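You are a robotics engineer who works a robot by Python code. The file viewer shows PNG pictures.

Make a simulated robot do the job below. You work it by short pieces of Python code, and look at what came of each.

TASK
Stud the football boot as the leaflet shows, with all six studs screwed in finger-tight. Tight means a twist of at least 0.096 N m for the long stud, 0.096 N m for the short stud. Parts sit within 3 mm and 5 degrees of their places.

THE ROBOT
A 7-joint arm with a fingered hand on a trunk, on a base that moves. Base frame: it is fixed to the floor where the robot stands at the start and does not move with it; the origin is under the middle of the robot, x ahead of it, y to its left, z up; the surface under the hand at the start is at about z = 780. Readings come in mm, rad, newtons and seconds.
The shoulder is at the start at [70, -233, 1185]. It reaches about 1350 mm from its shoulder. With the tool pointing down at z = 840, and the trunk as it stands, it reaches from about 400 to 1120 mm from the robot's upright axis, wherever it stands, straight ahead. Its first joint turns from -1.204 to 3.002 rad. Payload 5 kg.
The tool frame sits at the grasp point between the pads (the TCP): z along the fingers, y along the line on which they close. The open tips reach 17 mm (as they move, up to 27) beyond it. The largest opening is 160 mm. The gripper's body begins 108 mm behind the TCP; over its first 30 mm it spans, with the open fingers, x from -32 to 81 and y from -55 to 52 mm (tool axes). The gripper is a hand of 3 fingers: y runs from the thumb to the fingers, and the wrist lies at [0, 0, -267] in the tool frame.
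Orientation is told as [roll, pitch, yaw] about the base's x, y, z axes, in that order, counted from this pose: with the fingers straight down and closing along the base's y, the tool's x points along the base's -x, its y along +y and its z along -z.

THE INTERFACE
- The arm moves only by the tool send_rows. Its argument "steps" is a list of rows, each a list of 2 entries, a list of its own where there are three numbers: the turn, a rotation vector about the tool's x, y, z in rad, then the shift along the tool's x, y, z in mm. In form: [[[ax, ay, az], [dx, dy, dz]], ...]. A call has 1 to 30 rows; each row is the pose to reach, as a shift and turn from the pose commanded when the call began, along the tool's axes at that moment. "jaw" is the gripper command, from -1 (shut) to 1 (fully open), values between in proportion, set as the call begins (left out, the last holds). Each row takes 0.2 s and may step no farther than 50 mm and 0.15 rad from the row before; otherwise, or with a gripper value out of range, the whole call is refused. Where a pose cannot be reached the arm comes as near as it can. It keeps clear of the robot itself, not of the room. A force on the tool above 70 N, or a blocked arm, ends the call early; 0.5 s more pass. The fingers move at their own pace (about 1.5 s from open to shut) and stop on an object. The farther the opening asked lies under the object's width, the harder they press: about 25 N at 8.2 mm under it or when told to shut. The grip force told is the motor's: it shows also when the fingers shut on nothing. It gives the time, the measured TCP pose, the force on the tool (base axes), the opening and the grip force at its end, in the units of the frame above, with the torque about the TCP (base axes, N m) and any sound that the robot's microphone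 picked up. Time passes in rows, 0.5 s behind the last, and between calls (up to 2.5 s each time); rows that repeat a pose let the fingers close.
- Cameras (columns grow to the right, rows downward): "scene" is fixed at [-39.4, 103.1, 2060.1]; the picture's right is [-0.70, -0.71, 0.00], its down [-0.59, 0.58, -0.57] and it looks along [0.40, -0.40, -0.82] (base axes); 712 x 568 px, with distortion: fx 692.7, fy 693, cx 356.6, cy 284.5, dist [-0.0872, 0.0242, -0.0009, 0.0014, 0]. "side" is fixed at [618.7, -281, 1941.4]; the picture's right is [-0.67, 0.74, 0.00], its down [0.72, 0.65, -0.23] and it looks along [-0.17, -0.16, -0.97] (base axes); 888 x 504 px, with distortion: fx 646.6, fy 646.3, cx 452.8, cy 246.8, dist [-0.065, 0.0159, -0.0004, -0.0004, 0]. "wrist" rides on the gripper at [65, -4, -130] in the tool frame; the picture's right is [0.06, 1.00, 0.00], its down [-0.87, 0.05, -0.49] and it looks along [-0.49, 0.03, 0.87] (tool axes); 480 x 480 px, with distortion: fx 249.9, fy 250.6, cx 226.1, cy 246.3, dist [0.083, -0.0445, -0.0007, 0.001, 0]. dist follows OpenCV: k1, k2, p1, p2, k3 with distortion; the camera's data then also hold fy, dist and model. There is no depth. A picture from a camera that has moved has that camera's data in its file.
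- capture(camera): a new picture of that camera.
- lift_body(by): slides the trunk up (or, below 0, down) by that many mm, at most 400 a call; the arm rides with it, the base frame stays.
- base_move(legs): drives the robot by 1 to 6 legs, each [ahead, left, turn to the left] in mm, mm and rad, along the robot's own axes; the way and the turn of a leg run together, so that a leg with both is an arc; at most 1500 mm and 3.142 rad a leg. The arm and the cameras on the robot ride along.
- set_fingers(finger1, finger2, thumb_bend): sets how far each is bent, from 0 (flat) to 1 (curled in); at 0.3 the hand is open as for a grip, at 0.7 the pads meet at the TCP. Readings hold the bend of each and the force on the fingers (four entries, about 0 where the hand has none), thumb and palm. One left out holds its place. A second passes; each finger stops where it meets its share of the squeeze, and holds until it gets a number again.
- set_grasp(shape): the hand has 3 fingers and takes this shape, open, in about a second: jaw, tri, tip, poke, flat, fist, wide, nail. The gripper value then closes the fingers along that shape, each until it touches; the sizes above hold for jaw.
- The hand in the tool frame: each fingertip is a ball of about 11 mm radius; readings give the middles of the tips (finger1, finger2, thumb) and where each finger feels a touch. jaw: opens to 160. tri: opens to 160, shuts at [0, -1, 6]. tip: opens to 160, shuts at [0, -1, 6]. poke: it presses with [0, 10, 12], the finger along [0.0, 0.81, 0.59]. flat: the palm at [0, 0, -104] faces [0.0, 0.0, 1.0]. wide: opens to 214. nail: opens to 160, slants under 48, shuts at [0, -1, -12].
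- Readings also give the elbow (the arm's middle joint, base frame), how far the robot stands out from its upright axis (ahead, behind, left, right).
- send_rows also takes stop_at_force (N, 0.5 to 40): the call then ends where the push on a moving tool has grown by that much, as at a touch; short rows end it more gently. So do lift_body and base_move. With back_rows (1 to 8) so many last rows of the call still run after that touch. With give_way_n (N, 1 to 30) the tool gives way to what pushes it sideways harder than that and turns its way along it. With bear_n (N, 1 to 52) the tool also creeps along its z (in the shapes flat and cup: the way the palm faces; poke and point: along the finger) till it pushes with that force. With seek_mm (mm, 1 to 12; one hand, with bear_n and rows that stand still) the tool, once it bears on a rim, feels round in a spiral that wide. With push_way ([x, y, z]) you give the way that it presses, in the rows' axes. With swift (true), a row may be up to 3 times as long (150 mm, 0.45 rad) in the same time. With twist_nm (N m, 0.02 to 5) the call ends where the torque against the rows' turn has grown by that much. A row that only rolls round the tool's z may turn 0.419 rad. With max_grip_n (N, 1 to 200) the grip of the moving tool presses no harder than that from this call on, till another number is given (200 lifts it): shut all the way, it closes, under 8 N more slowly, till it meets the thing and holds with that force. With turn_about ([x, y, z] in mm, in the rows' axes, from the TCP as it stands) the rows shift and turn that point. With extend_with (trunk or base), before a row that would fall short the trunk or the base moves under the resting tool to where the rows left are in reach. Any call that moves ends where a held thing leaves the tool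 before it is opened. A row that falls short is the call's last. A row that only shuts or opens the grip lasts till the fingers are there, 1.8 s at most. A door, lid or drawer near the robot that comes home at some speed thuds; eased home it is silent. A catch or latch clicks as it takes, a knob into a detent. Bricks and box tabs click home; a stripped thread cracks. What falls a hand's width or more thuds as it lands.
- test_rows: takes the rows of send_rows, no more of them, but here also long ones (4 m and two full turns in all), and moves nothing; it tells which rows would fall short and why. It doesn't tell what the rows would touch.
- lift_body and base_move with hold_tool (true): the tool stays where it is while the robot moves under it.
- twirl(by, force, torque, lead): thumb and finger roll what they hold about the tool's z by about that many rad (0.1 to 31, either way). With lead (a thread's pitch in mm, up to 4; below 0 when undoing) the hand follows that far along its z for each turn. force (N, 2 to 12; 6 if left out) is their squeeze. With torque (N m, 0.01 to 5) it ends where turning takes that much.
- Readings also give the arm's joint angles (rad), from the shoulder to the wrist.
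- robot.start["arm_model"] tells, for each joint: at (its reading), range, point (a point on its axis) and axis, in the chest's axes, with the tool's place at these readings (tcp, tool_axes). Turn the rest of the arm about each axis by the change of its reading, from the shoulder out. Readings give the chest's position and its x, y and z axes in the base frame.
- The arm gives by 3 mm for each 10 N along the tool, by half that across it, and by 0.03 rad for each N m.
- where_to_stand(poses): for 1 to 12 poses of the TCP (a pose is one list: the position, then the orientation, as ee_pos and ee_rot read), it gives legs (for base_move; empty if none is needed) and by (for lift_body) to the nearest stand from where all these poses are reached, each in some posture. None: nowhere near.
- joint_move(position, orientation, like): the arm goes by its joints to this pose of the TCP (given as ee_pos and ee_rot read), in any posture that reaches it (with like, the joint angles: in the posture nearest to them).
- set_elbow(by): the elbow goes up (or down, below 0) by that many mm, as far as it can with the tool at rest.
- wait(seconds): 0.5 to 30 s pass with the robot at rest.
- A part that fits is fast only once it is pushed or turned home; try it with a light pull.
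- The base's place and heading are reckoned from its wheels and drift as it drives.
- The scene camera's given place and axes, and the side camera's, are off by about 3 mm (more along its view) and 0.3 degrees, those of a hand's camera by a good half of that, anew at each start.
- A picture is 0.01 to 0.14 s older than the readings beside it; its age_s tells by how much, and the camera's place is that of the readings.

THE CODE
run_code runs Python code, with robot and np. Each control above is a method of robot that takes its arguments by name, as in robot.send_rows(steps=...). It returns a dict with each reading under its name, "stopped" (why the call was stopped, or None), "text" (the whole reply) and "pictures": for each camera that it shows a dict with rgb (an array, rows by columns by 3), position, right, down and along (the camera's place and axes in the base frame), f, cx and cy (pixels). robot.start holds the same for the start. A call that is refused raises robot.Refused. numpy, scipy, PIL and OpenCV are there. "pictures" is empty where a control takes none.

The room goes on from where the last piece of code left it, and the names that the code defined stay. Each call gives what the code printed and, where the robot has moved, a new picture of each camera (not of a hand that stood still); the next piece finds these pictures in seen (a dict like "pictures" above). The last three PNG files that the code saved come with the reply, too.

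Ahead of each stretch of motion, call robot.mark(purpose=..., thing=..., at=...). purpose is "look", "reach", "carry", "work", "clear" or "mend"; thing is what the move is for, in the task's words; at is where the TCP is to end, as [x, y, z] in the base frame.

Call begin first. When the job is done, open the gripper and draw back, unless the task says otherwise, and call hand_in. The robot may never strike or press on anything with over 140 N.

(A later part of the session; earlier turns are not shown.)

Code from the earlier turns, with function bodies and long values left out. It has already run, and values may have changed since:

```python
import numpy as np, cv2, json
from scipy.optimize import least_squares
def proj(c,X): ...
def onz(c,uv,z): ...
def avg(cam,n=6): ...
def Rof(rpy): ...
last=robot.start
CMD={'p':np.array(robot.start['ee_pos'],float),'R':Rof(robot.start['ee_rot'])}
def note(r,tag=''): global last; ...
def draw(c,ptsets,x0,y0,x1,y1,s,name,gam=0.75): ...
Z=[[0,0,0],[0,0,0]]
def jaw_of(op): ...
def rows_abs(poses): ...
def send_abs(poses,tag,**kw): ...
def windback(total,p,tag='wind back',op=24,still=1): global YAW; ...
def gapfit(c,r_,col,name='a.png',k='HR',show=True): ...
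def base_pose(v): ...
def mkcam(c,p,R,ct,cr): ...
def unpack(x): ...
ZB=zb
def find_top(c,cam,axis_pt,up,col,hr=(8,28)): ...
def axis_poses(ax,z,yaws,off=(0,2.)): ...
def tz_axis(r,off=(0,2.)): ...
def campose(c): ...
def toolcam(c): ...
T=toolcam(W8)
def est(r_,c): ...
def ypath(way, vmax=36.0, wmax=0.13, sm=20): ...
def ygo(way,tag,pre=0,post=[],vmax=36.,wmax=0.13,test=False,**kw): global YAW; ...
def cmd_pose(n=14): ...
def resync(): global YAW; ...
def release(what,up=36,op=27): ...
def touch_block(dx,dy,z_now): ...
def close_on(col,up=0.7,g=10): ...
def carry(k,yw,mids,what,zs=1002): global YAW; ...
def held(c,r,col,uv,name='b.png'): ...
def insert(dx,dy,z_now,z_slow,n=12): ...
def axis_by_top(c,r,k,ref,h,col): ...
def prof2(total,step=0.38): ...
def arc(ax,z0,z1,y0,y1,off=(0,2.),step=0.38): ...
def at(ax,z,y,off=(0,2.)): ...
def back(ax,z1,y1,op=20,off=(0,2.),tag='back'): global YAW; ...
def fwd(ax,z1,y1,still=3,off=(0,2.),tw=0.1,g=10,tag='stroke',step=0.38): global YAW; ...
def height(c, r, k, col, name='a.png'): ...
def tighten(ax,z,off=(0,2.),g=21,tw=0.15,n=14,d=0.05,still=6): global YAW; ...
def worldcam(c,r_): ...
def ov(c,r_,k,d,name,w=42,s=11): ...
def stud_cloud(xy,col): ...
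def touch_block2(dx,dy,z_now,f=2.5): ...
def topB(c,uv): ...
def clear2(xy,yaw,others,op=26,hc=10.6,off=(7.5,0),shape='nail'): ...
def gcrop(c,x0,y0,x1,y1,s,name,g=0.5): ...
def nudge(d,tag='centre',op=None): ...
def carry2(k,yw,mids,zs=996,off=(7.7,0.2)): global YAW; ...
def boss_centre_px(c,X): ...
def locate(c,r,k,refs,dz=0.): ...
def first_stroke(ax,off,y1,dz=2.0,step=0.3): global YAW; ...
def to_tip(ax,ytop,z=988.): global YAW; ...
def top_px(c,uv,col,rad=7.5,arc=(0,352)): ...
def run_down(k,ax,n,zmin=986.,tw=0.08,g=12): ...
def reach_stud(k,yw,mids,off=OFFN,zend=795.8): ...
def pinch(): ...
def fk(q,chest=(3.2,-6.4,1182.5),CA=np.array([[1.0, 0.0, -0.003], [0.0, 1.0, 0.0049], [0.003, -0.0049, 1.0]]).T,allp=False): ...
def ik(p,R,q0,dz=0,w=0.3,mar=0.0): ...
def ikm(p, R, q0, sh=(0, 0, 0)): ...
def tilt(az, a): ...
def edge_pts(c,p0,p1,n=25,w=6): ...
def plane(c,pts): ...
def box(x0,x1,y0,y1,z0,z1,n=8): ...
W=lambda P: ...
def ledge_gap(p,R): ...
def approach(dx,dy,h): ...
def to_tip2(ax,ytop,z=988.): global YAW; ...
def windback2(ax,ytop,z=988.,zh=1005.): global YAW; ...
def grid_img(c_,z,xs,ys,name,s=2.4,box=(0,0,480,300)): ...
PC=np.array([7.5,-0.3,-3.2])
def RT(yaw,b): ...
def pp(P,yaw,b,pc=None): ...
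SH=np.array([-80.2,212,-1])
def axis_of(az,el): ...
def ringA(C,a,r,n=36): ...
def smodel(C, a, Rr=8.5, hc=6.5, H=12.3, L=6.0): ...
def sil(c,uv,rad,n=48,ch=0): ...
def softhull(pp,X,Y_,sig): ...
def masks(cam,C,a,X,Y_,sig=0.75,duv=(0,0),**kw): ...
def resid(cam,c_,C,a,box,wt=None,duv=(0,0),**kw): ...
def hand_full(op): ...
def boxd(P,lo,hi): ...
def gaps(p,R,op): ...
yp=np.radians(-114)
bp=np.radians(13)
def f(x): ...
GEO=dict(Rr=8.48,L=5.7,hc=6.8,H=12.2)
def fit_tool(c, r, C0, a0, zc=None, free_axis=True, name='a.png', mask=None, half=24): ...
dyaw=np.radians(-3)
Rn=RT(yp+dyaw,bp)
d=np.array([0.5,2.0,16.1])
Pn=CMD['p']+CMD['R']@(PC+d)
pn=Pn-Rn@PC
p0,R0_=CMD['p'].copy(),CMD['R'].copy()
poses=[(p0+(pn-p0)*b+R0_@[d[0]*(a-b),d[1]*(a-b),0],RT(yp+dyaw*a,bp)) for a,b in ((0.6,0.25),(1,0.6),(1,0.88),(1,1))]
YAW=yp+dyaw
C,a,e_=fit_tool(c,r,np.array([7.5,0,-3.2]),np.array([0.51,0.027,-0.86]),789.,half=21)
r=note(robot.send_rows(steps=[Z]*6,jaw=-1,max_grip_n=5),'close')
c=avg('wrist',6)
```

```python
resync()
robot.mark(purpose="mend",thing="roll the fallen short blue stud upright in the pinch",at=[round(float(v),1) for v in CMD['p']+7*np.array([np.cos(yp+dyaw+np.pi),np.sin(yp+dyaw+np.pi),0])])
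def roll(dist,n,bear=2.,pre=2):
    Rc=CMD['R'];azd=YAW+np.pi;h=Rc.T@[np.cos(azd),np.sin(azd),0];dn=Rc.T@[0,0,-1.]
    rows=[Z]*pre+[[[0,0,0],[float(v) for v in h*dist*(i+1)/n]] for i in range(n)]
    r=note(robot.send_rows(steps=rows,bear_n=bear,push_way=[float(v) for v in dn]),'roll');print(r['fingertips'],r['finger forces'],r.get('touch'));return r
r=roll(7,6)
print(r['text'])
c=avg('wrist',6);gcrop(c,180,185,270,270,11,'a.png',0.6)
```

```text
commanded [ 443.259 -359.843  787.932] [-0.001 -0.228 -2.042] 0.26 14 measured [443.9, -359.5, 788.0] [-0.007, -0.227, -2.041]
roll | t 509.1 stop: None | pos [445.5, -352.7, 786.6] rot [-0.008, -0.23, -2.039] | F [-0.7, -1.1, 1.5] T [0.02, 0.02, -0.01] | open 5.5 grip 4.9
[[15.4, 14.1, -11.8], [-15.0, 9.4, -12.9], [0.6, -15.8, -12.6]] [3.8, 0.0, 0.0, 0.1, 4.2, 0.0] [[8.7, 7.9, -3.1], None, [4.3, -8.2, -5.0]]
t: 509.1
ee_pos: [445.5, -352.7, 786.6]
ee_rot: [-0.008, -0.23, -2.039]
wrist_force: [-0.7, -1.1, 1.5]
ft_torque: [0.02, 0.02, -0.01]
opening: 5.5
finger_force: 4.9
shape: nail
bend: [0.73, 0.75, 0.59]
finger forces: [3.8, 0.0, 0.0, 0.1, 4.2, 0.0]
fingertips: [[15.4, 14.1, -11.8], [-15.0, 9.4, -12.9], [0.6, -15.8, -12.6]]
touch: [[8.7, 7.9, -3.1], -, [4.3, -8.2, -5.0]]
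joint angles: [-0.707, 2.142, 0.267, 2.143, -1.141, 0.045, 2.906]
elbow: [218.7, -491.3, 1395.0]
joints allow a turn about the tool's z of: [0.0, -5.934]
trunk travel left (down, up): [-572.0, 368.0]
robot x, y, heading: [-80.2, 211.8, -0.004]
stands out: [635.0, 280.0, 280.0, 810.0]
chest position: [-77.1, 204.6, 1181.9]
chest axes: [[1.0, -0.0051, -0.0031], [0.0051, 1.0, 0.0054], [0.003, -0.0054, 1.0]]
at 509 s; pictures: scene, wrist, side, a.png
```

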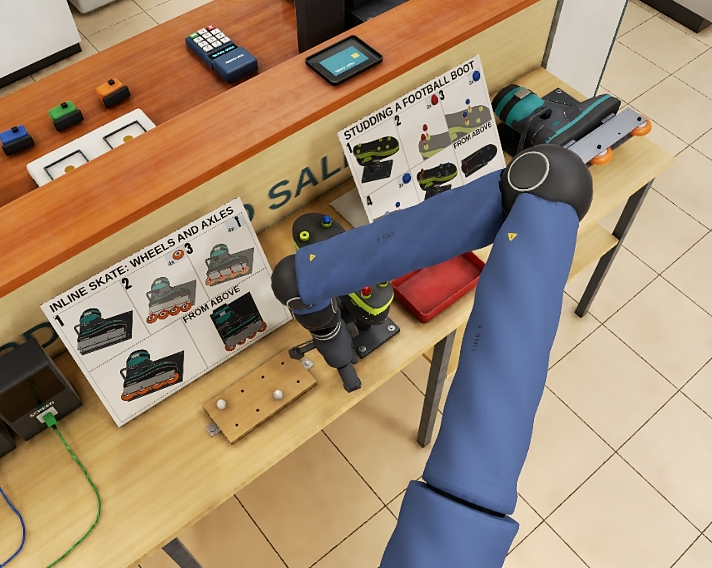

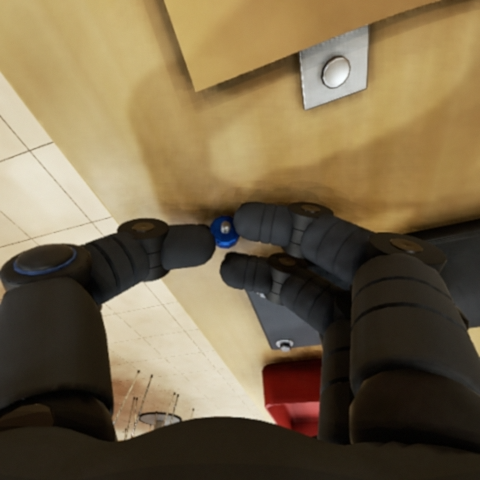

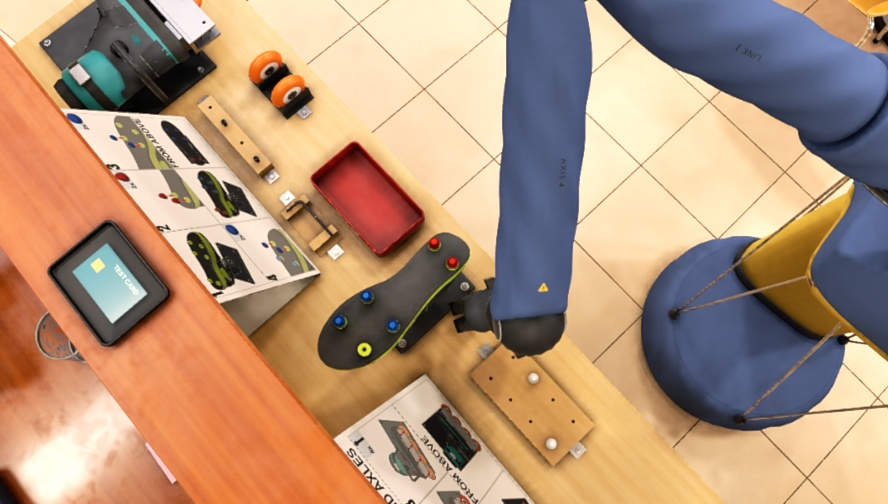

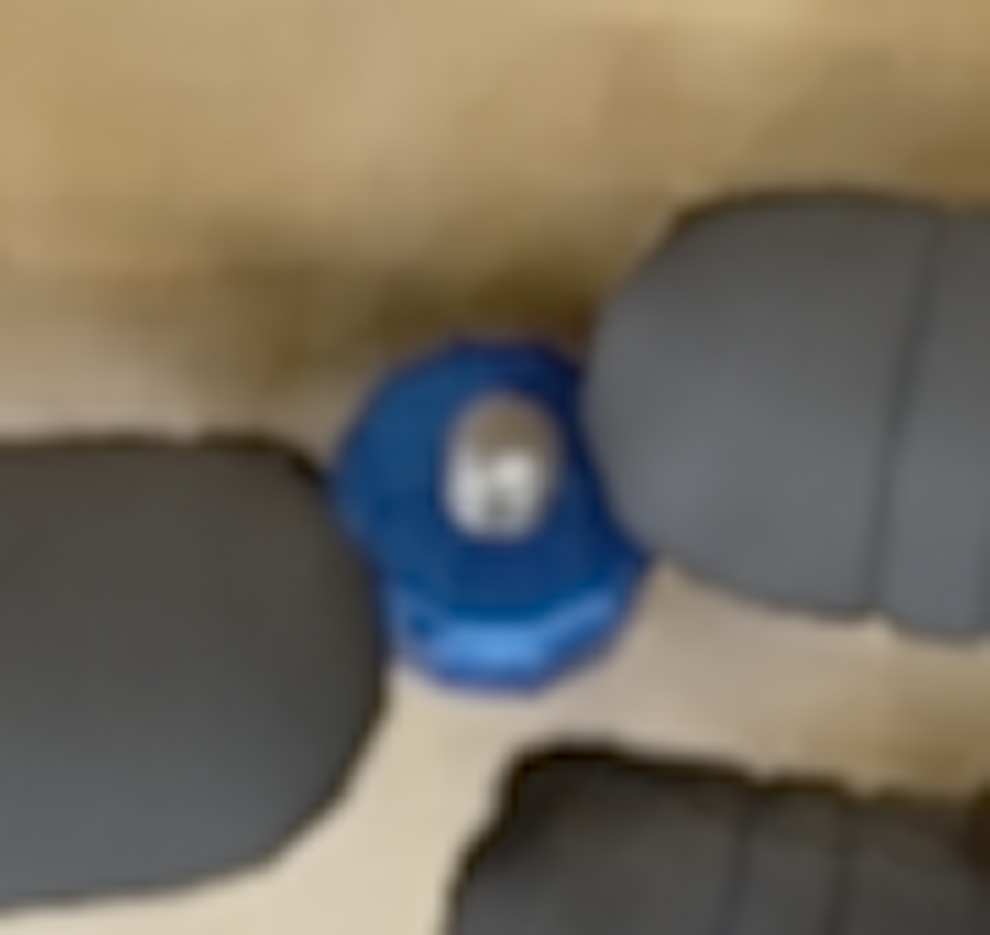

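```python
from scipy.ndimage import binary_dilation,binary_opening
def fmask(c):
    f=c['fl'];g=(abs(f[...,2]-f[...,0])<14)&(f.mean(2)<75)
    return (~binary_dilation(binary_opening(g,np.ones((5,5))),iterations=2)).astype(float)
def resid(cam,c_,C,a,box,wt=None,duv=(0,0),**kw):
    x0,y0,x1,y1=box;Y_,X=np.mgrid[y0:y1,x0:x1].astype(float)
    sig=kw.pop('sig',0.7);m=smodel(C,a,**kw);H_=lambda P:softhull(proj(cam,P),X,Y_,sig)
    head=H_(np.r_[m['b'],m['u'],m['t']]);sh=H_(np.r_[m['s'],m['s0']]);front=(np.array(cam['position'])-(C+a*3.25))@a>0
    if front: face=H_(m['b'])*(1-sh);h=head*(1-sh)-face;s=sh
    else: face=H_(m['t']);h=head-face;s=sh*(1-head)
    bg=np.clip(1-h-s-face,0,1);xn=(X-X.mean())/10;yn=(Y_-Y_.mean())/10
    A=np.stack([bg,bg*xn,bg*yn,bg*xn*xn,bg*yn*yn,bg*xn*yn,bg*yn**3,h,h*xn,h*yn,face,s],-1).reshape(-1,12);v=c_['fl'][y0:y1,x0:x1].reshape(-1,3)
    w=(np.ones(len(v)) if wt is None else wt.ravel())[:,None]
    co=np.linalg.lstsq(A*w,v*w,rcond=None)[0];return ((A@co-v)*w).ravel()
def rep(C,a,r):
    aw=Rof(r['ee_rot'])@a;print('centre',C.round(2),'axis',a.round(3),'tool el',round(np.degrees(np.arctan2(-a[2],a[0])),1),'side',round(np.degrees(np.arcsin(a[1])),1),'world el',round(np.degrees(np.arcsin(aw[2])),1),'az',round(np.degrees(np.arctan2(aw[1],aw[0])),1))
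ta=lambda el:np.array([np.cos(np.radians(el)),0,-np.sin(np.radians(el))])
C,a,e_=fit_tool(c,r,np.array([6.5,0,-4.2]),ta(35),789.3,half=21,mask=fmask(c));rep(C,a,r);print(e_,est(r,c))
```

```text
centre [ 6.15  0.57 -4.97] axis [ 0.754 -0.05  -0.655] tool el 41.0 side -2.8 world el 27.8 az 66.0
13.58894543771392 [ 445.37  -351.838  785.869]
at 509 s; pictures: a.png
```

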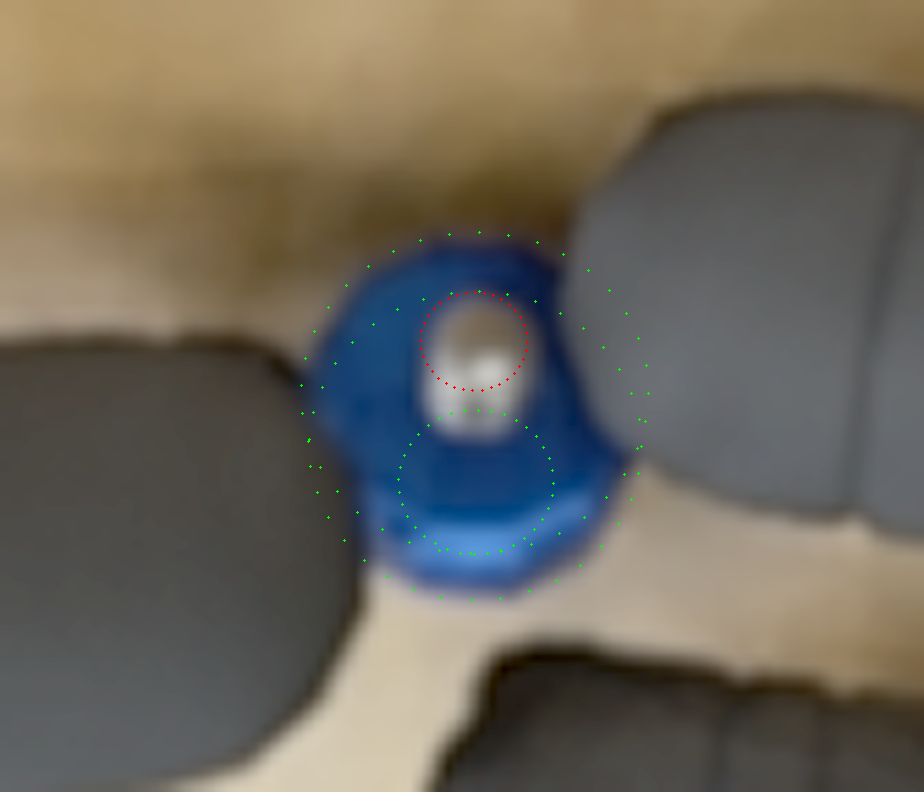

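```python
resync()
def gaps2(p,R,op):
    g=gaps(p,R,op);h=hand_full(op)[90:];P=h[:,:3]@R.T+p;g['body']=round(float(min((boxd(P,(468,-300,780),(590,-70,794.1))-h[:,3]).min(),(P[:,2]-780-h[:,3]).min())));return g
for S_ in ([510,-130],[506.5,-104.5],[502,-155],[525,-175]):
    for yw_ in (15,30,45,60):
        out=[]
        for b,h in ((-13,8.5),(0,4),(20,7),(50,12)):
            p,R=pp([*S_,ZB+h],np.radians(yw_),np.radians(b));q,m=ikm(p,R,np.array([-.7,2.2,.5,2.2,-1.,.2,0.8-np.radians(yw_)]),SH);g=gaps2(p,R,24)
            out.append(f"b{b}: m{m:.2f} w{g['white']} body{g['body']}")
        print(S_,yw_,out,g['boot'])
```

```text
commanded [ 446.442 -353.444  786.238] [-0.001 -0.227 -2.042] 0.27 14 measured [445.5, -352.7, 786.6] [-0.008, -0.23, -2.039]
[510, -130] 15 ['b-13: m0.16 w16 body91', 'b0: m0.24 w17 body96', 'b20: m0.14 w22 body88', 'b50: m0.02 w14 body50'] 184
[510, -130] 30 ['b-13: m0.14 w24 body91', 'b0: m0.24 w25 body96', 'b20: m0.17 w31 body88', 'b50: m0.09 w21 body50'] 148
[510, -130] 45 ['b-13: m0.12 w22 body91', 'b0: m0.24 w24 body96', 'b20: m0.21 w28 body88', 'b50: m0.20 w34 body50'] 89
[510, -130] 60 ['b-13: m0.11 w16 body91', 'b0: m0.24 w17 body96', 'b20: m0.25 w22 body88', 'b50: m0.31 w30 body43'] 36
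[506.5, -104.5] 15 ['b-13: m0.13 w23 body91', 'b0: m0.22 w24 body96', 'b20: m0.12 w29 body88', 'b50: m-0.01 w26 body50'] 210
[506.5, -104.5] 30 ['b-13: m0.11 w17 body91', 'b0: m0.21 w18 body96', 'b20: m0.15 w23 body88', 'b50: m0.06 w29 body50'] 172
[506.5, -104.5] 45 ['b-13: m0.09 w9 body91', 'b0: m0.21 w10 body96', 'b20: m0.19 w16 body88', 'b50: m0.16 w25 body50'] 113
[506.5, -104.5] 60 ['b-13: m0.07 w0 body91', 'b0: m0.21 w1 body96', 'b20: m0.23 w9 body88', 'b50: m0.27 w17 body44'] 61
[502, -155] 15 ['b-13: m0.19 w11 body91', 'b0: m0.28 w7 body96', 'b20: m0.15 w5 body88', 'b50: m0.03 w2 body50'] 159
[502, -155] 30 ['b-13: m0.18 w19 body91', 'b0: m0.28 w16 body96', 'b20: m0.18 w14 body88', 'b50: m0.11 w9 body50'] 130
[502, -155] 45 ['b-13: m0.16 w27 body91', 'b0: m0.28 w25 body96', 'b20: m0.22 w22 body88', 'b50: m0.21 w18 body50'] 74
[502, -155] 60 ['b-13: m0.15 w33 body91', 'b0: m0.28 w31 body96', 'b20: m0.26 w29 body88', 'b50: m0.32 w25 body47'] 17
[525, -175] 15 ['b-13: m0.19 w12 body91', 'b0: m0.28 w15 body96', 'b20: m0.21 w18 body88', 'b50: m0.09 w16 body50'] 139
[525, -175] 30 ['b-13: m0.18 w22 body91', 'b0: m0.28 w24 body96', 'b20: m0.24 w24 body88', 'b50: m0.17 w21 body50'] 101
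[525, -175] 45 ['b-13: m0.16 w24 body91', 'b0: m0.28 w21 body96', 'b20: m0.28 w19 body88', 'b50: m0.28 w18 body50'] 44
[525, -175] 60 ['b-13: m0.15 w19 body91', 'b0: m0.28 w15 body96', 'b20: m0.32 w13 body88', 'b50: m0.37 w11 body37'] -9
at 509 s; pictures: scene, wrist, side
```

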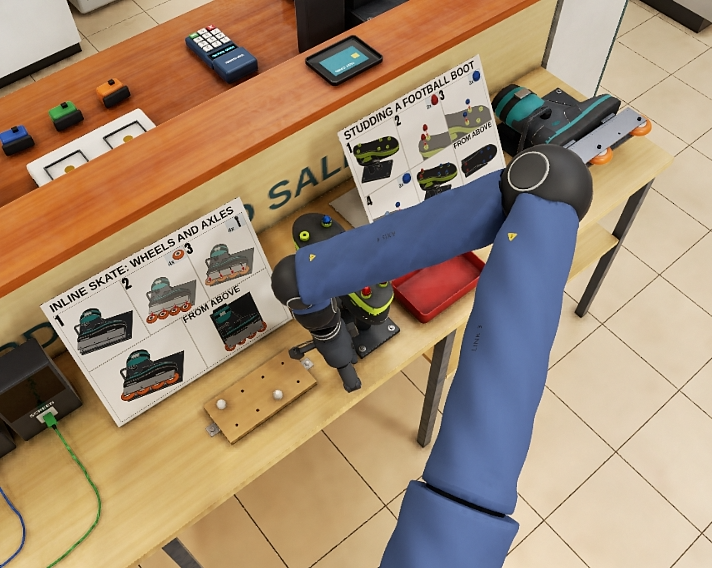

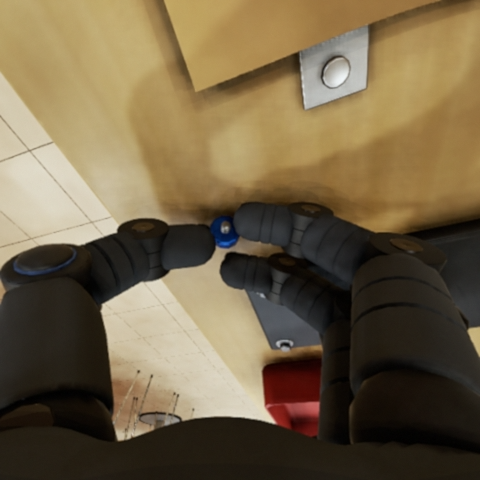

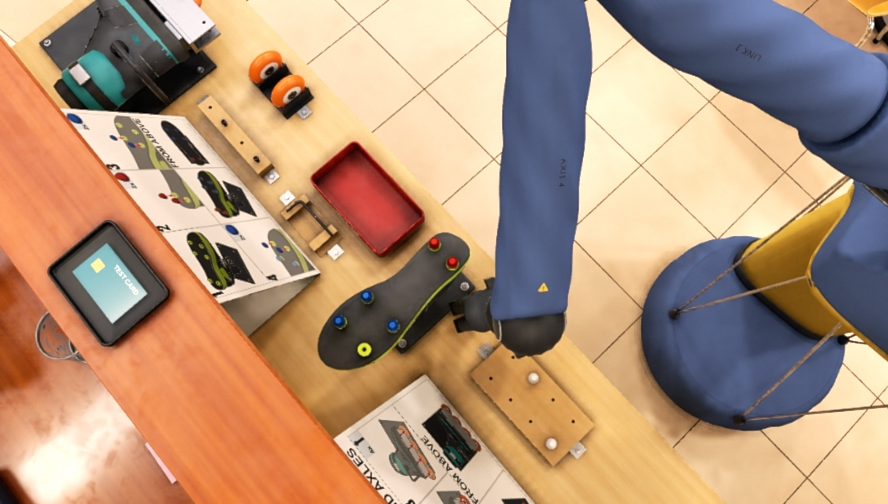

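```python
r=roll(6,5,pre=0)
c=avg('wrist',6)
C,a,e_=fit_tool(c,r,np.array([5.5,0,-5.5]),ta(22),789.3,half=21,mask=fmask(c));rep(C,a,r);print(e_,est(r,c),r['joint angles'])
```

```text
roll | t 510.6 stop: None | pos [449.5, -345.6, 786.3] rot [-0.008, -0.229, -2.042] | F [0.3, 0.5, 0.9] T [0.01, 0.02, 0.01] | open 5.5 grip 4.7
[[15.4, 14.1, -11.8], [-15.0, 9.4, -12.9], [0.6, -15.8, -12.6]] [3.7, 0.0, 0.0, 0.0, 4.0, 0.1] [[9.3, 7.4, -3.3], None, [4.1, -6.6, -6.1]]
centre [ 4.81  0.69 -4.37] axis [ 0.914  0.006 -0.406] tool el 23.9 side 0.3 world el 10.8 az 62.5
11.346192428039004 [ 449.185 -346.424  786.141] [-0.719, 2.152, 0.279, 2.145, -1.136, 0.049, 2.918]
at 511 s; pictures: scene, wrist, side, a.png
```

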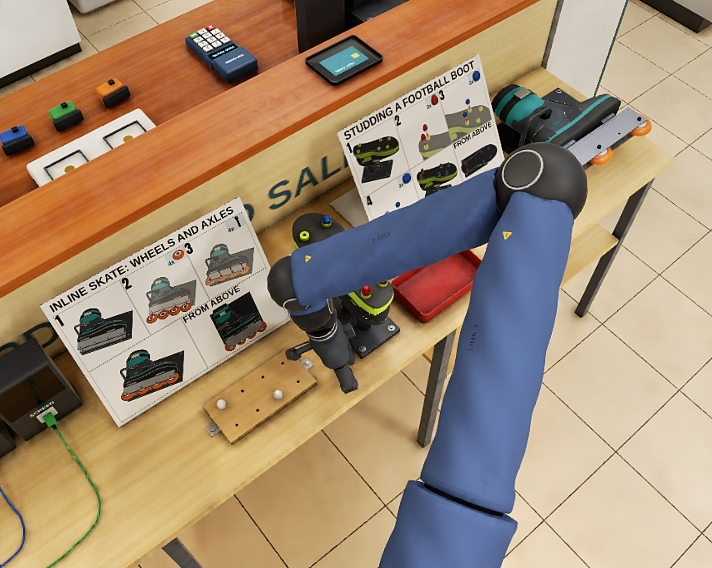

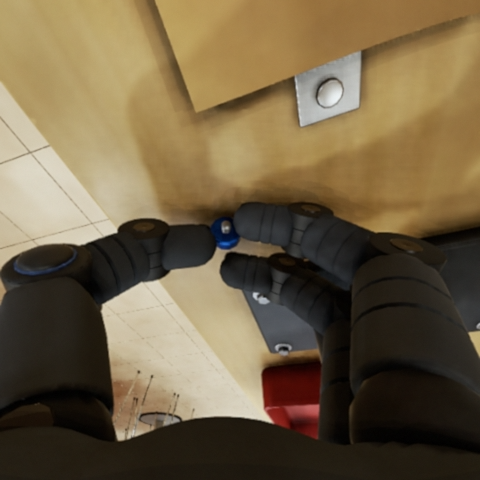

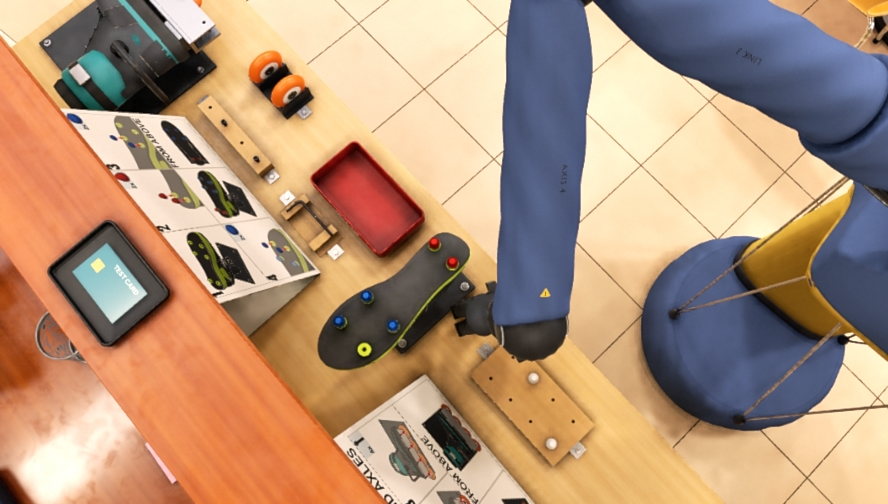

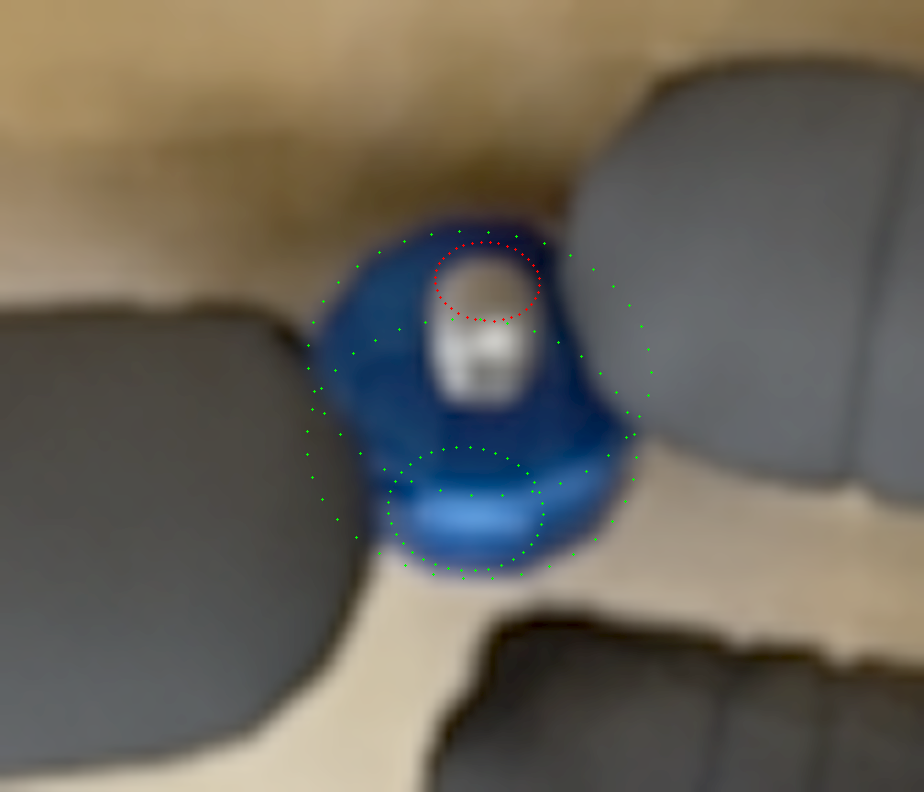

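```python
resync();Cw=est(r,c)+Rof(r['ee_rot'])@C;print(Cw)
for S_ in ([458,-320],[460,-312],[455,-305]):
    for yw_ in (-105,-95,-85):
        out=[]
        for b in (-13,-8,21):
            p,R=pp([*S_,788.7],np.radians(yw_),np.radians(b));q,m=ikm(p,R,np.array(last['joint angles']),SH);g=gaps(p,R,25)
            out.append(f"b{b}: m{m:.2f} j7 {q[6]:.2f} boot{g['boot']} plate{g['plate']} block{g['block']} w{g['white']}")
        print(S_,yw_,out)
cw=worldcam(c,r)
print([onz(cw,u,z).round(0) for u,z in (((196,111),794),((302,126),782),((359,110),782),((330,92),786))])
```

```text
commanded [ 449.129 -348.051  785.072] [-0.001 -0.228 -2.042] 0.25 14 measured [449.5, -345.6, 786.3] [-0.008, -0.229, -2.042]
[ 452.41  -341.693  789.3  ]
[458, -320] -105 ['b-13: m0.35 j7 2.41 boot-14 plate20 block11 w99', 'b-8: m0.38 j7 2.47 boot5 plate21 block10 w98', 'b21: m0.29 j7 2.86 boot52 plate34 block6 w71']
[458, -320] -95 ['b-13: m0.38 j7 2.24 boot-15 plate27 block7 w95', 'b-8: m0.41 j7 2.31 boot4 plate28 block6 w94', 'b21: m0.30 j7 2.71 boot60 plate38 block1 w75']
[458, -320] -85 ['b-13: m0.44 j7 2.09 boot-15 plate34 block3 w89', 'b-8: m0.43 j7 2.14 boot4 plate34 block2 w88', 'b21: m0.27 j7 2.55 boot66 plate42 block-4 w76']
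[460, -312] -105 ['b-13: m0.35 j7 2.42 boot-6 plate27 block3 w91', 'b-8: m0.39 j7 2.49 boot13 plate29 block2 w90', 'b21: m0.28 j7 2.88 boot59 plate41 block-2 w70']
[460, -312] -95 ['b-13: m0.40 j7 2.26 boot-7 plate35 block-1 w87', 'b-8: m0.41 j7 2.32 boot11 plate36 block-2 w86', 'b21: m0.30 j7 2.73 boot68 plate45 block-7 w74']
[460, -312] -85 ['b-13: m0.45 j7 2.11 boot-7 plate42 block-4 w81', 'b-8: m0.42 j7 2.16 boot12 plate42 block-5 w80', 'b21: m0.26 j7 2.57 boot73 plate49 block-10 w69']
[455, -305] -105 ['b-13: m0.35 j7 2.44 boot1 plate33 block-3 w85', 'b-8: m0.38 j7 2.51 boot19 plate36 block-4 w84', 'b21: m0.27 j7 2.90 boot66 plate47 block-9 w71']
[455, -305] -95 ['b-13: m0.40 j7 2.28 boot0 plate41 block-5 w81', 'b-8: m0.39 j7 2.34 boot18 plate43 block-6 w80', 'b21: m0.28 j7 2.75 boot74 plate52 block-10 w72']
[455, -305] -85 ['b-13: m0.44 j7 2.12 boot0 plate49 block-6 w74', 'b-8: m0.40 j7 2.17 boot18 plate49 block-6 w73', 'b21: m0.25 j7 2.59 boot80 plate56 block-10 w61']
[array([ 468., -281.,  794.]), array([ 503., -306.,  782.]), array([ 525., -310.,  782.]), array([ 515., -297.,  786.])]
at 511 s; pictures: scene, wrist, side
```

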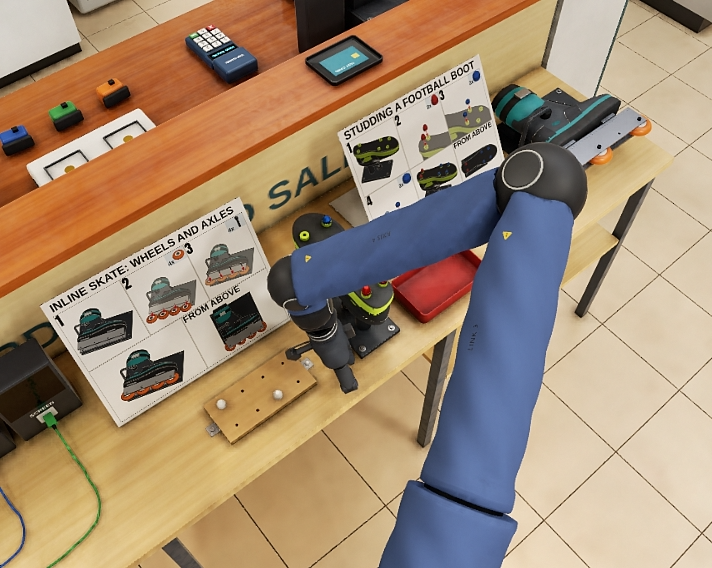

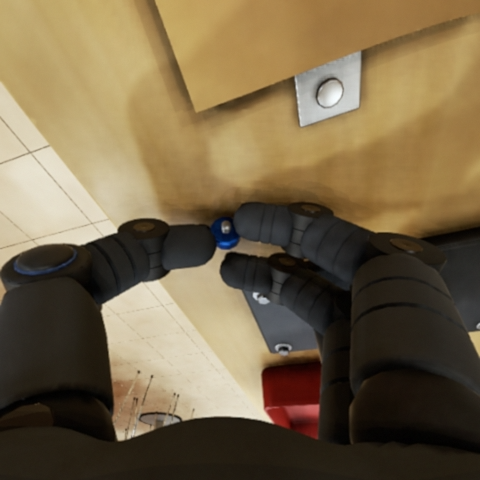

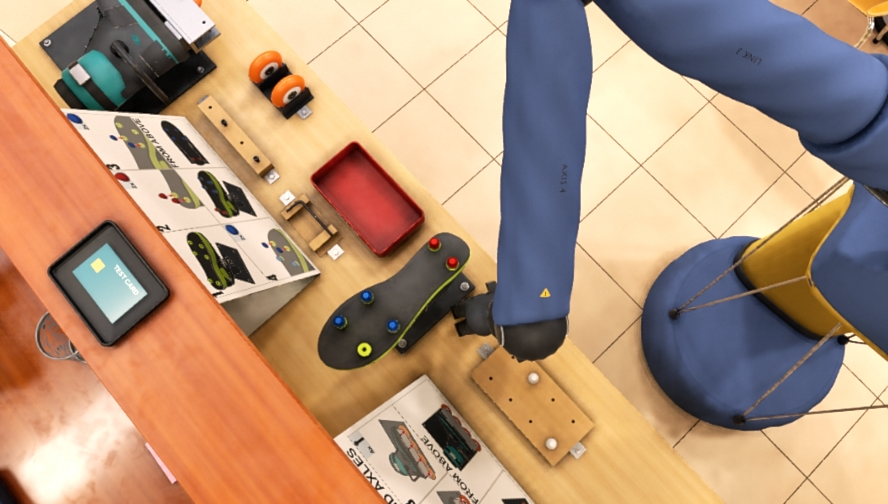

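```python
Pc0=CMD['p']+CMD['R']@C;y0,b0=YAW,np.radians(13);y1,b1=np.radians(-105),np.radians(21);P1=np.array([458,-317,791.0]);print(Pc0)
robot.mark(purpose="mend",thing="lay the fallen short blue stud on its collar",at=[round(float(v),1) for v in pp(P1-[0,0,2.3],y1,b1,C)[0]])
poses=[pp(np.r_[(Pc0+(P1-Pc0)*s)[:2],z],y0+(y1-y0)*s,b0+(b1-b0)*s,C) for s,z in ((0,790.5),(0.15,792),(0.45,792.5),(0.75,792.5),(0.93,792),(1,791))]
t=robot.test_rows(steps=rows_abs(poses))['text'];assert 'every row is in reach' in t,t
r=send_abs(poses,'shift');YAW=y1
def down(n,step=0.7,f=1.0,tag='set down'):
    dn=CMD['R'].T@[0,0,-1.];r=note(robot.send_rows(steps=[[[0,0,0],[float(v) for v in dn*step*(i+1)]] for i in range(n)],stop_at_force=f),tag);print(r['fingertips'],r['finger forces'],r.get('touch'));return r
c=avg('wrist',4);C2,a2,e_=fit_tool(c,r,C,a,None,half=21,mask=fmask(c));rep(C2,a2,r);print(est(r,c)+Rof(r['ee_rot'])@C2)
if np.linalg.norm(C2-C)<1.5:
    r=down(7,f=1.2);c=avg('wrist',4);C2,a2,e_=fit_tool(c,r,C,a,None,half=21,mask=fmask(c));rep(C2,a2,r);print(est(r,c)+Rof(r['ee_rot'])@C2)
```

```text
[ 452.325 -343.307  788.241]
shift | t 512.1 stop: None | pos [457.1, -323.8, 789.8] rot [0.002, -0.361, -1.834] | F [0.2, 0.4, 1.0] T [0.03, -0.01, 0.01] | open 5.4 grip 5.3
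     j7 2.894 tips [[15.4, 14.1, -11.8], [-15.0, 9.4, -12.9], [0.6, -15.8, -12.6]] ff [3.9, 0.0, 0.0, 0.1, 4.1, 0.0] [[9.1, 7.8, -3.0], None, [3.9, -6.1, -5.8]] 
centre [ 5.36  1.07 -4.37] axis [ 0.793 -0.062 -0.607] tool el 37.4 side -3.6 world el 16.7 az 78.7
[ 459.898 -317.079  792.442]
set down | t 513.8 stop: stopped in row 6: the force on the tool changed by as much as was asked; the commanded pose now lies on the row's line, as far along as the tool got | pos [457.5, -322.9, 786.4] rot [-0.002, -0.367, -1.832] | F [-0.7, 0.3, 0.6] T [-0.01, -0.05, 0.03] | open 5.2 grip 4.6
[[15.4, 14.1, -11.8], [-15.0, 9.4, -12.9], [0.6, -15.8, -12.6]] [4.1, 0.1, 0.0, 0.0, 4.1, 0.0] [[8.5, 7.6, -3.0], None, [4.6, -7.5, -5.4]]
centre [ 5.23  0.93 -4.37] axis [ 0.842 -0.015 -0.54 ] tool el 32.7 side -0.9 world el 11.6 az 75.9
[ 459.299 -315.743  788.777]
at 514 s; pictures: scene, wrist, side, a.png
```

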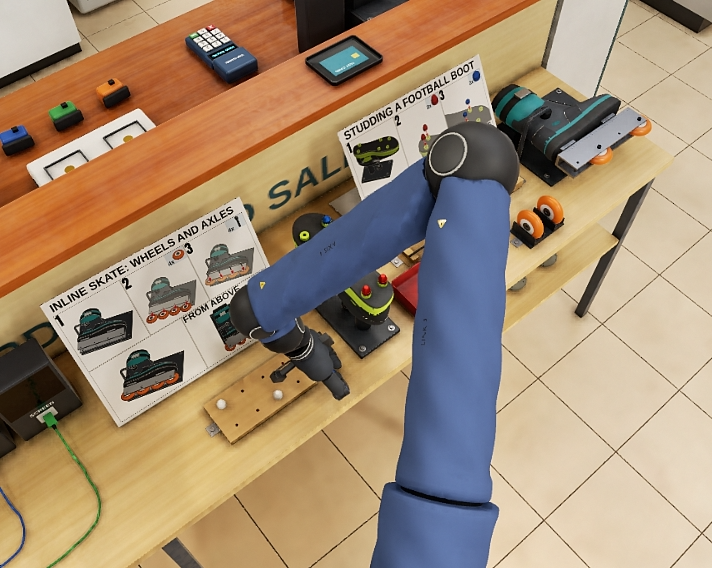

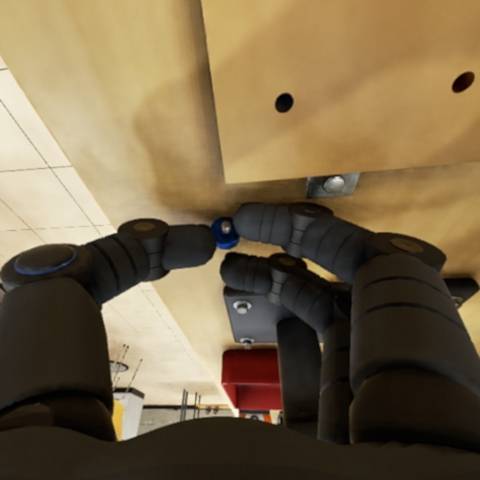

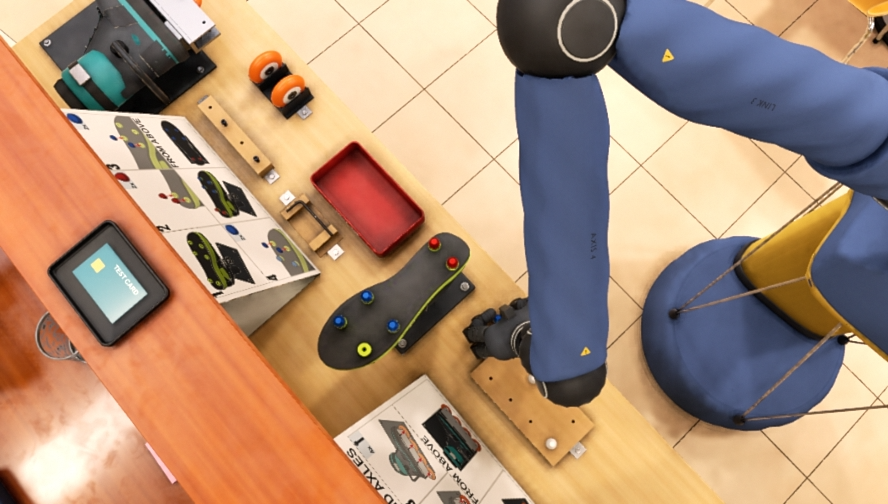

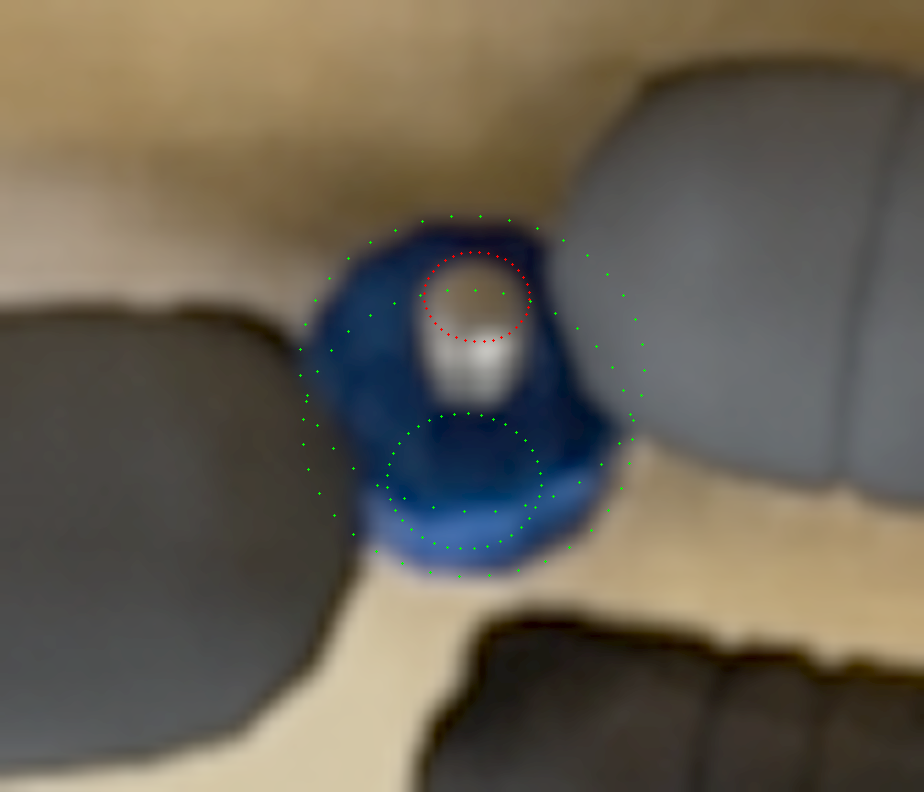

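```python
resync();NC=np.array([19.,0,-0.8]);Pn=CMD['p']+CMD['R']@NC;print(Pn)
y2,b2=np.radians(-100),np.radians(26.5)
Cc=np.array([5.2,0.9,-4.4]);Pc0=CMD['p']+CMD['R']@Cc
def pose_s(s):
    p,R=pp(Pc0,y1+(y2-y1)*s,b1+(b2-b1)*s,Cc);p[2]+=Pn[2]+0.5-(p+R@NC)[2];return p,R
poses=[pose_s(s) for s in (0.3,0.75,1)];t=robot.test_rows(steps=rows_abs(poses))['text'];assert 'every row is in reach' in t,t
r=send_abs(poses,'tilt');YAW=y2
c=avg('wrist',3);gcrop(c,180,190,270,270,8,'b.png',0.6)
r=note(robot.send_rows(steps=[Z]*3,jaw=jaw_of(25)),'open');print(r['fingertips'],r['finger forces'],r['joint angles'])
c=avg('wrist',6);C,a,e_=fit_tool(c,r,np.array([5.2,0.9,-3.4]),ta(26),788.6,half=21,mask=fmask(c));rep(C,a,r);print(est(r,c),est(r,c)+Rof(r['ee_rot'])@C)
```

```text
commanded [ 455.904 -322.596  786.32 ] [ 0.001 -0.365 -1.833] 0.29 14 measured [457.5, -322.9, 786.4] [-0.002, -0.367, -1.832]
[ 460.577 -305.181  780.277]
tilt | t 514.7 stop: None | pos [456.0, -322.2, 788.0] rot [0.0, -0.463, -1.744] | F [-0.3, 0.1, -0.4] T [0.0, 0.02, 0.02] | open 5.2 grip 5.2
     j7 2.902 tips [[15.4, 14.1, -11.8], [-15.0, 9.4, -12.9], [0.6, -15.8, -12.6]] ff [4.0, 0.0, 0.0, 0.0, 4.1, 0.0] [[8.7, 7.5, -3.0], None, [4.8, -6.5, -6.1]] 
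open | t 516.5 stop: None | pos [456.4, -322.1, 788.2] rot [0.0, -0.463, -1.744] | F [0.3, -0.4, -0.9] T [-0.02, 0.0, 0.04] | open 24.4 grip 0.0
[[14.4, 22.9, -10.5], [-15.4, 23.5, -11.7], [0.1, -24.2, -12.6]] [0.3, 0.0, 0.1, 0.0, 0.0, 0.1] [-0.853, 2.389, 0.328, 2.215, -1.183, -0.075, 2.902]
centre [ 2.55  2.17 -1.35] axis [ 0.525  0.012 -0.851] tool el 58.3 side 0.7 world el 31.8 az 79.3
[ 455.886 -321.532  788.532] [ 458.519 -319.066  788.6  ]
at 517 s; pictures: scene, wrist, side, b.png, a.png
```

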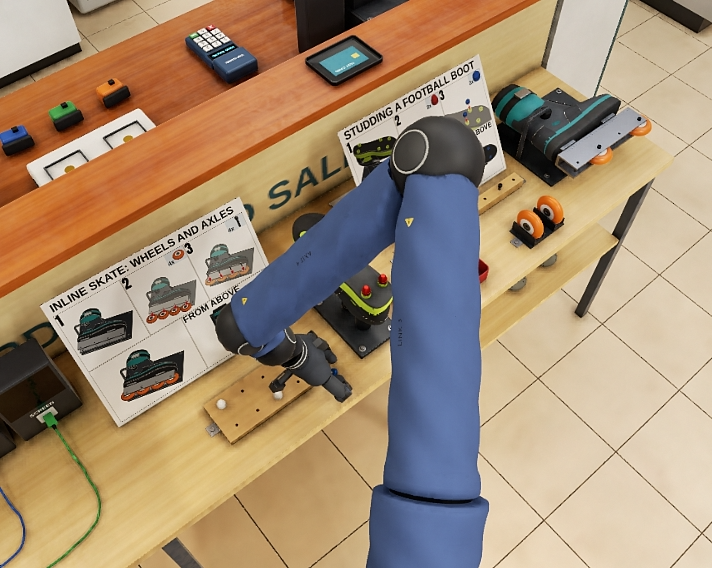

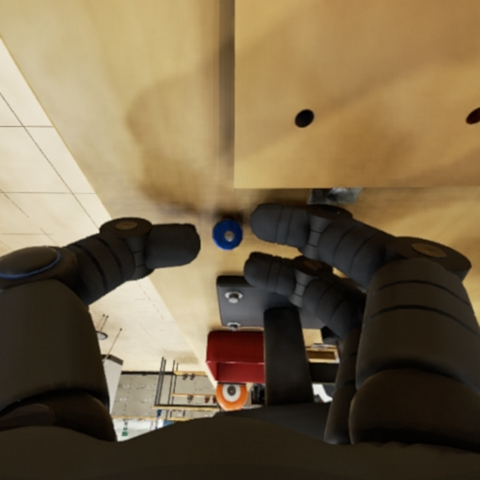

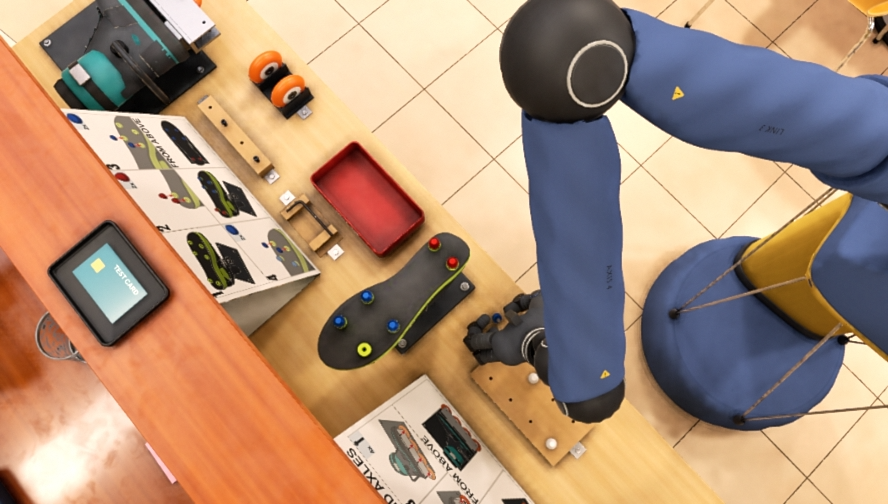

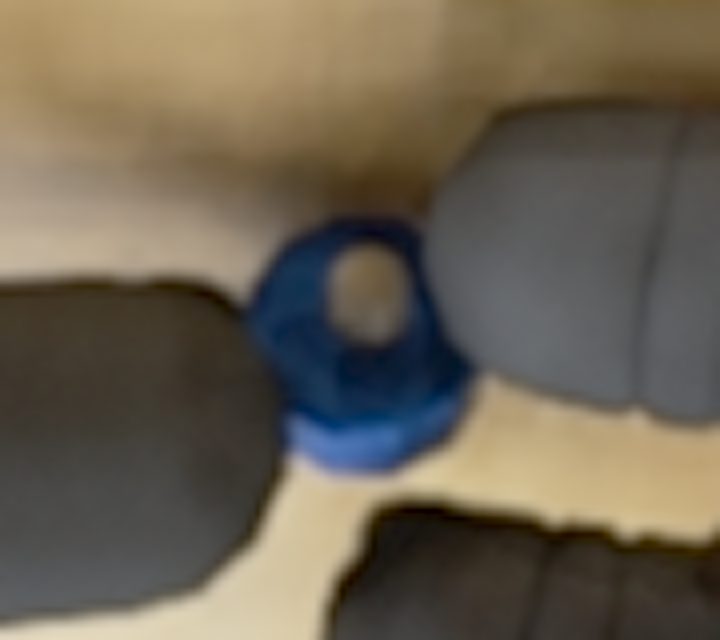

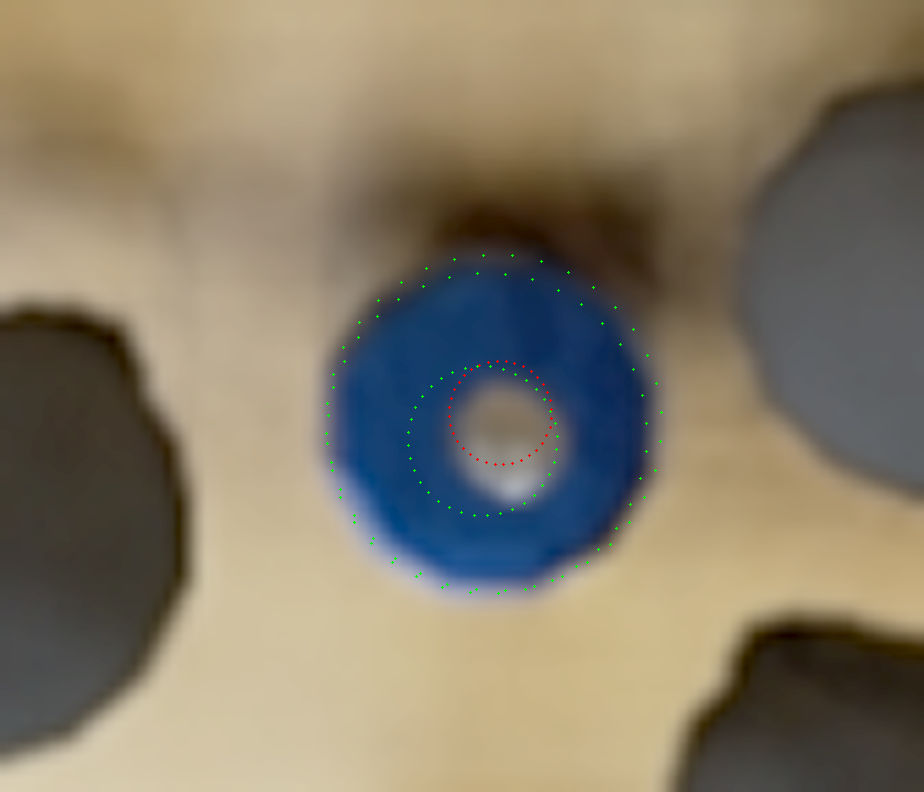

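```python
resync()
def shank_axis(c,C,rad=13):
    # the shank's blob against the collar's centre gives the axis (seen from the shank's side)
    u=proj(T,C)[0];ui=u.round().astype(int);Y_,X=np.mgrid[ui[1]-rad:ui[1]+rad+1,ui[0]-rad:ui[0]+rad+1];f=c['fl'][Y_,X]
    q=(f[...,0]+8)/(f[...,2]+8);w=np.clip((q-0.45)/0.4,0,1)*(np.hypot(X-u[0],Y_-u[1])<rad-2)*fmask(c)[Y_,X];m=np.array([(X*w).sum(),(Y_*w).sum()])/w.sum()
    v=(np.array(T['position'])-C);v/=np.linalg.norm(v);b1=np.cross(v,[0,1,0]);b1/=np.linalg.norm(b1);b2=np.cross(v,b1)
    ax=lambda x:(v*np.sqrt(max(0,1-x@x))+x[0]*b1+x[1]*b2)
    s=least_squares(lambda x:proj(T,C+ax(x)*6.25)[0]-m,[0.,0.]);return ax(s.x),m
C,a,e_=fit_tool(c,r,np.array([2.5,2.2,-1.4]),ta(71),788.6,half=21,mask=fmask(c),free_axis=False);a,m_=shank_axis(c,C);rep(C,a,r);print(m_)
C,a,e_=fit_tool(c,r,C,a,788.6,half=21,mask=fmask(c),free_axis=False);a,m_=shank_axis(c,C);rep(C,a,r);Cw=est(r,c)+Rof(r['ee_rot'])@C;print(Cw,CMD['p']+CMD['R']@C)
```

```text
commanded [ 456.473 -322.816  788.788] [-0.001 -0.462 -1.745] 0.26 14 measured [456.4, -322.1, 788.2] [0.0, -0.463, -1.744]
centre [ 3.77  2.27 -1.96] axis [ 0.257  0.097 -0.962] tool el 75.0 side 5.5 world el 48.2 az 71.7
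[228.842 235.391]
centre [ 3.92  2.07 -2.03] axis [ 0.24   0.127 -0.963] tool el 76.0 side 7.3 world el 49.0 az 68.9
[ 458.688 -317.542  788.6  ] [ 459.28  -318.83   788.859]
at 517 s; pictures: scene, wrist, side, a.png
```

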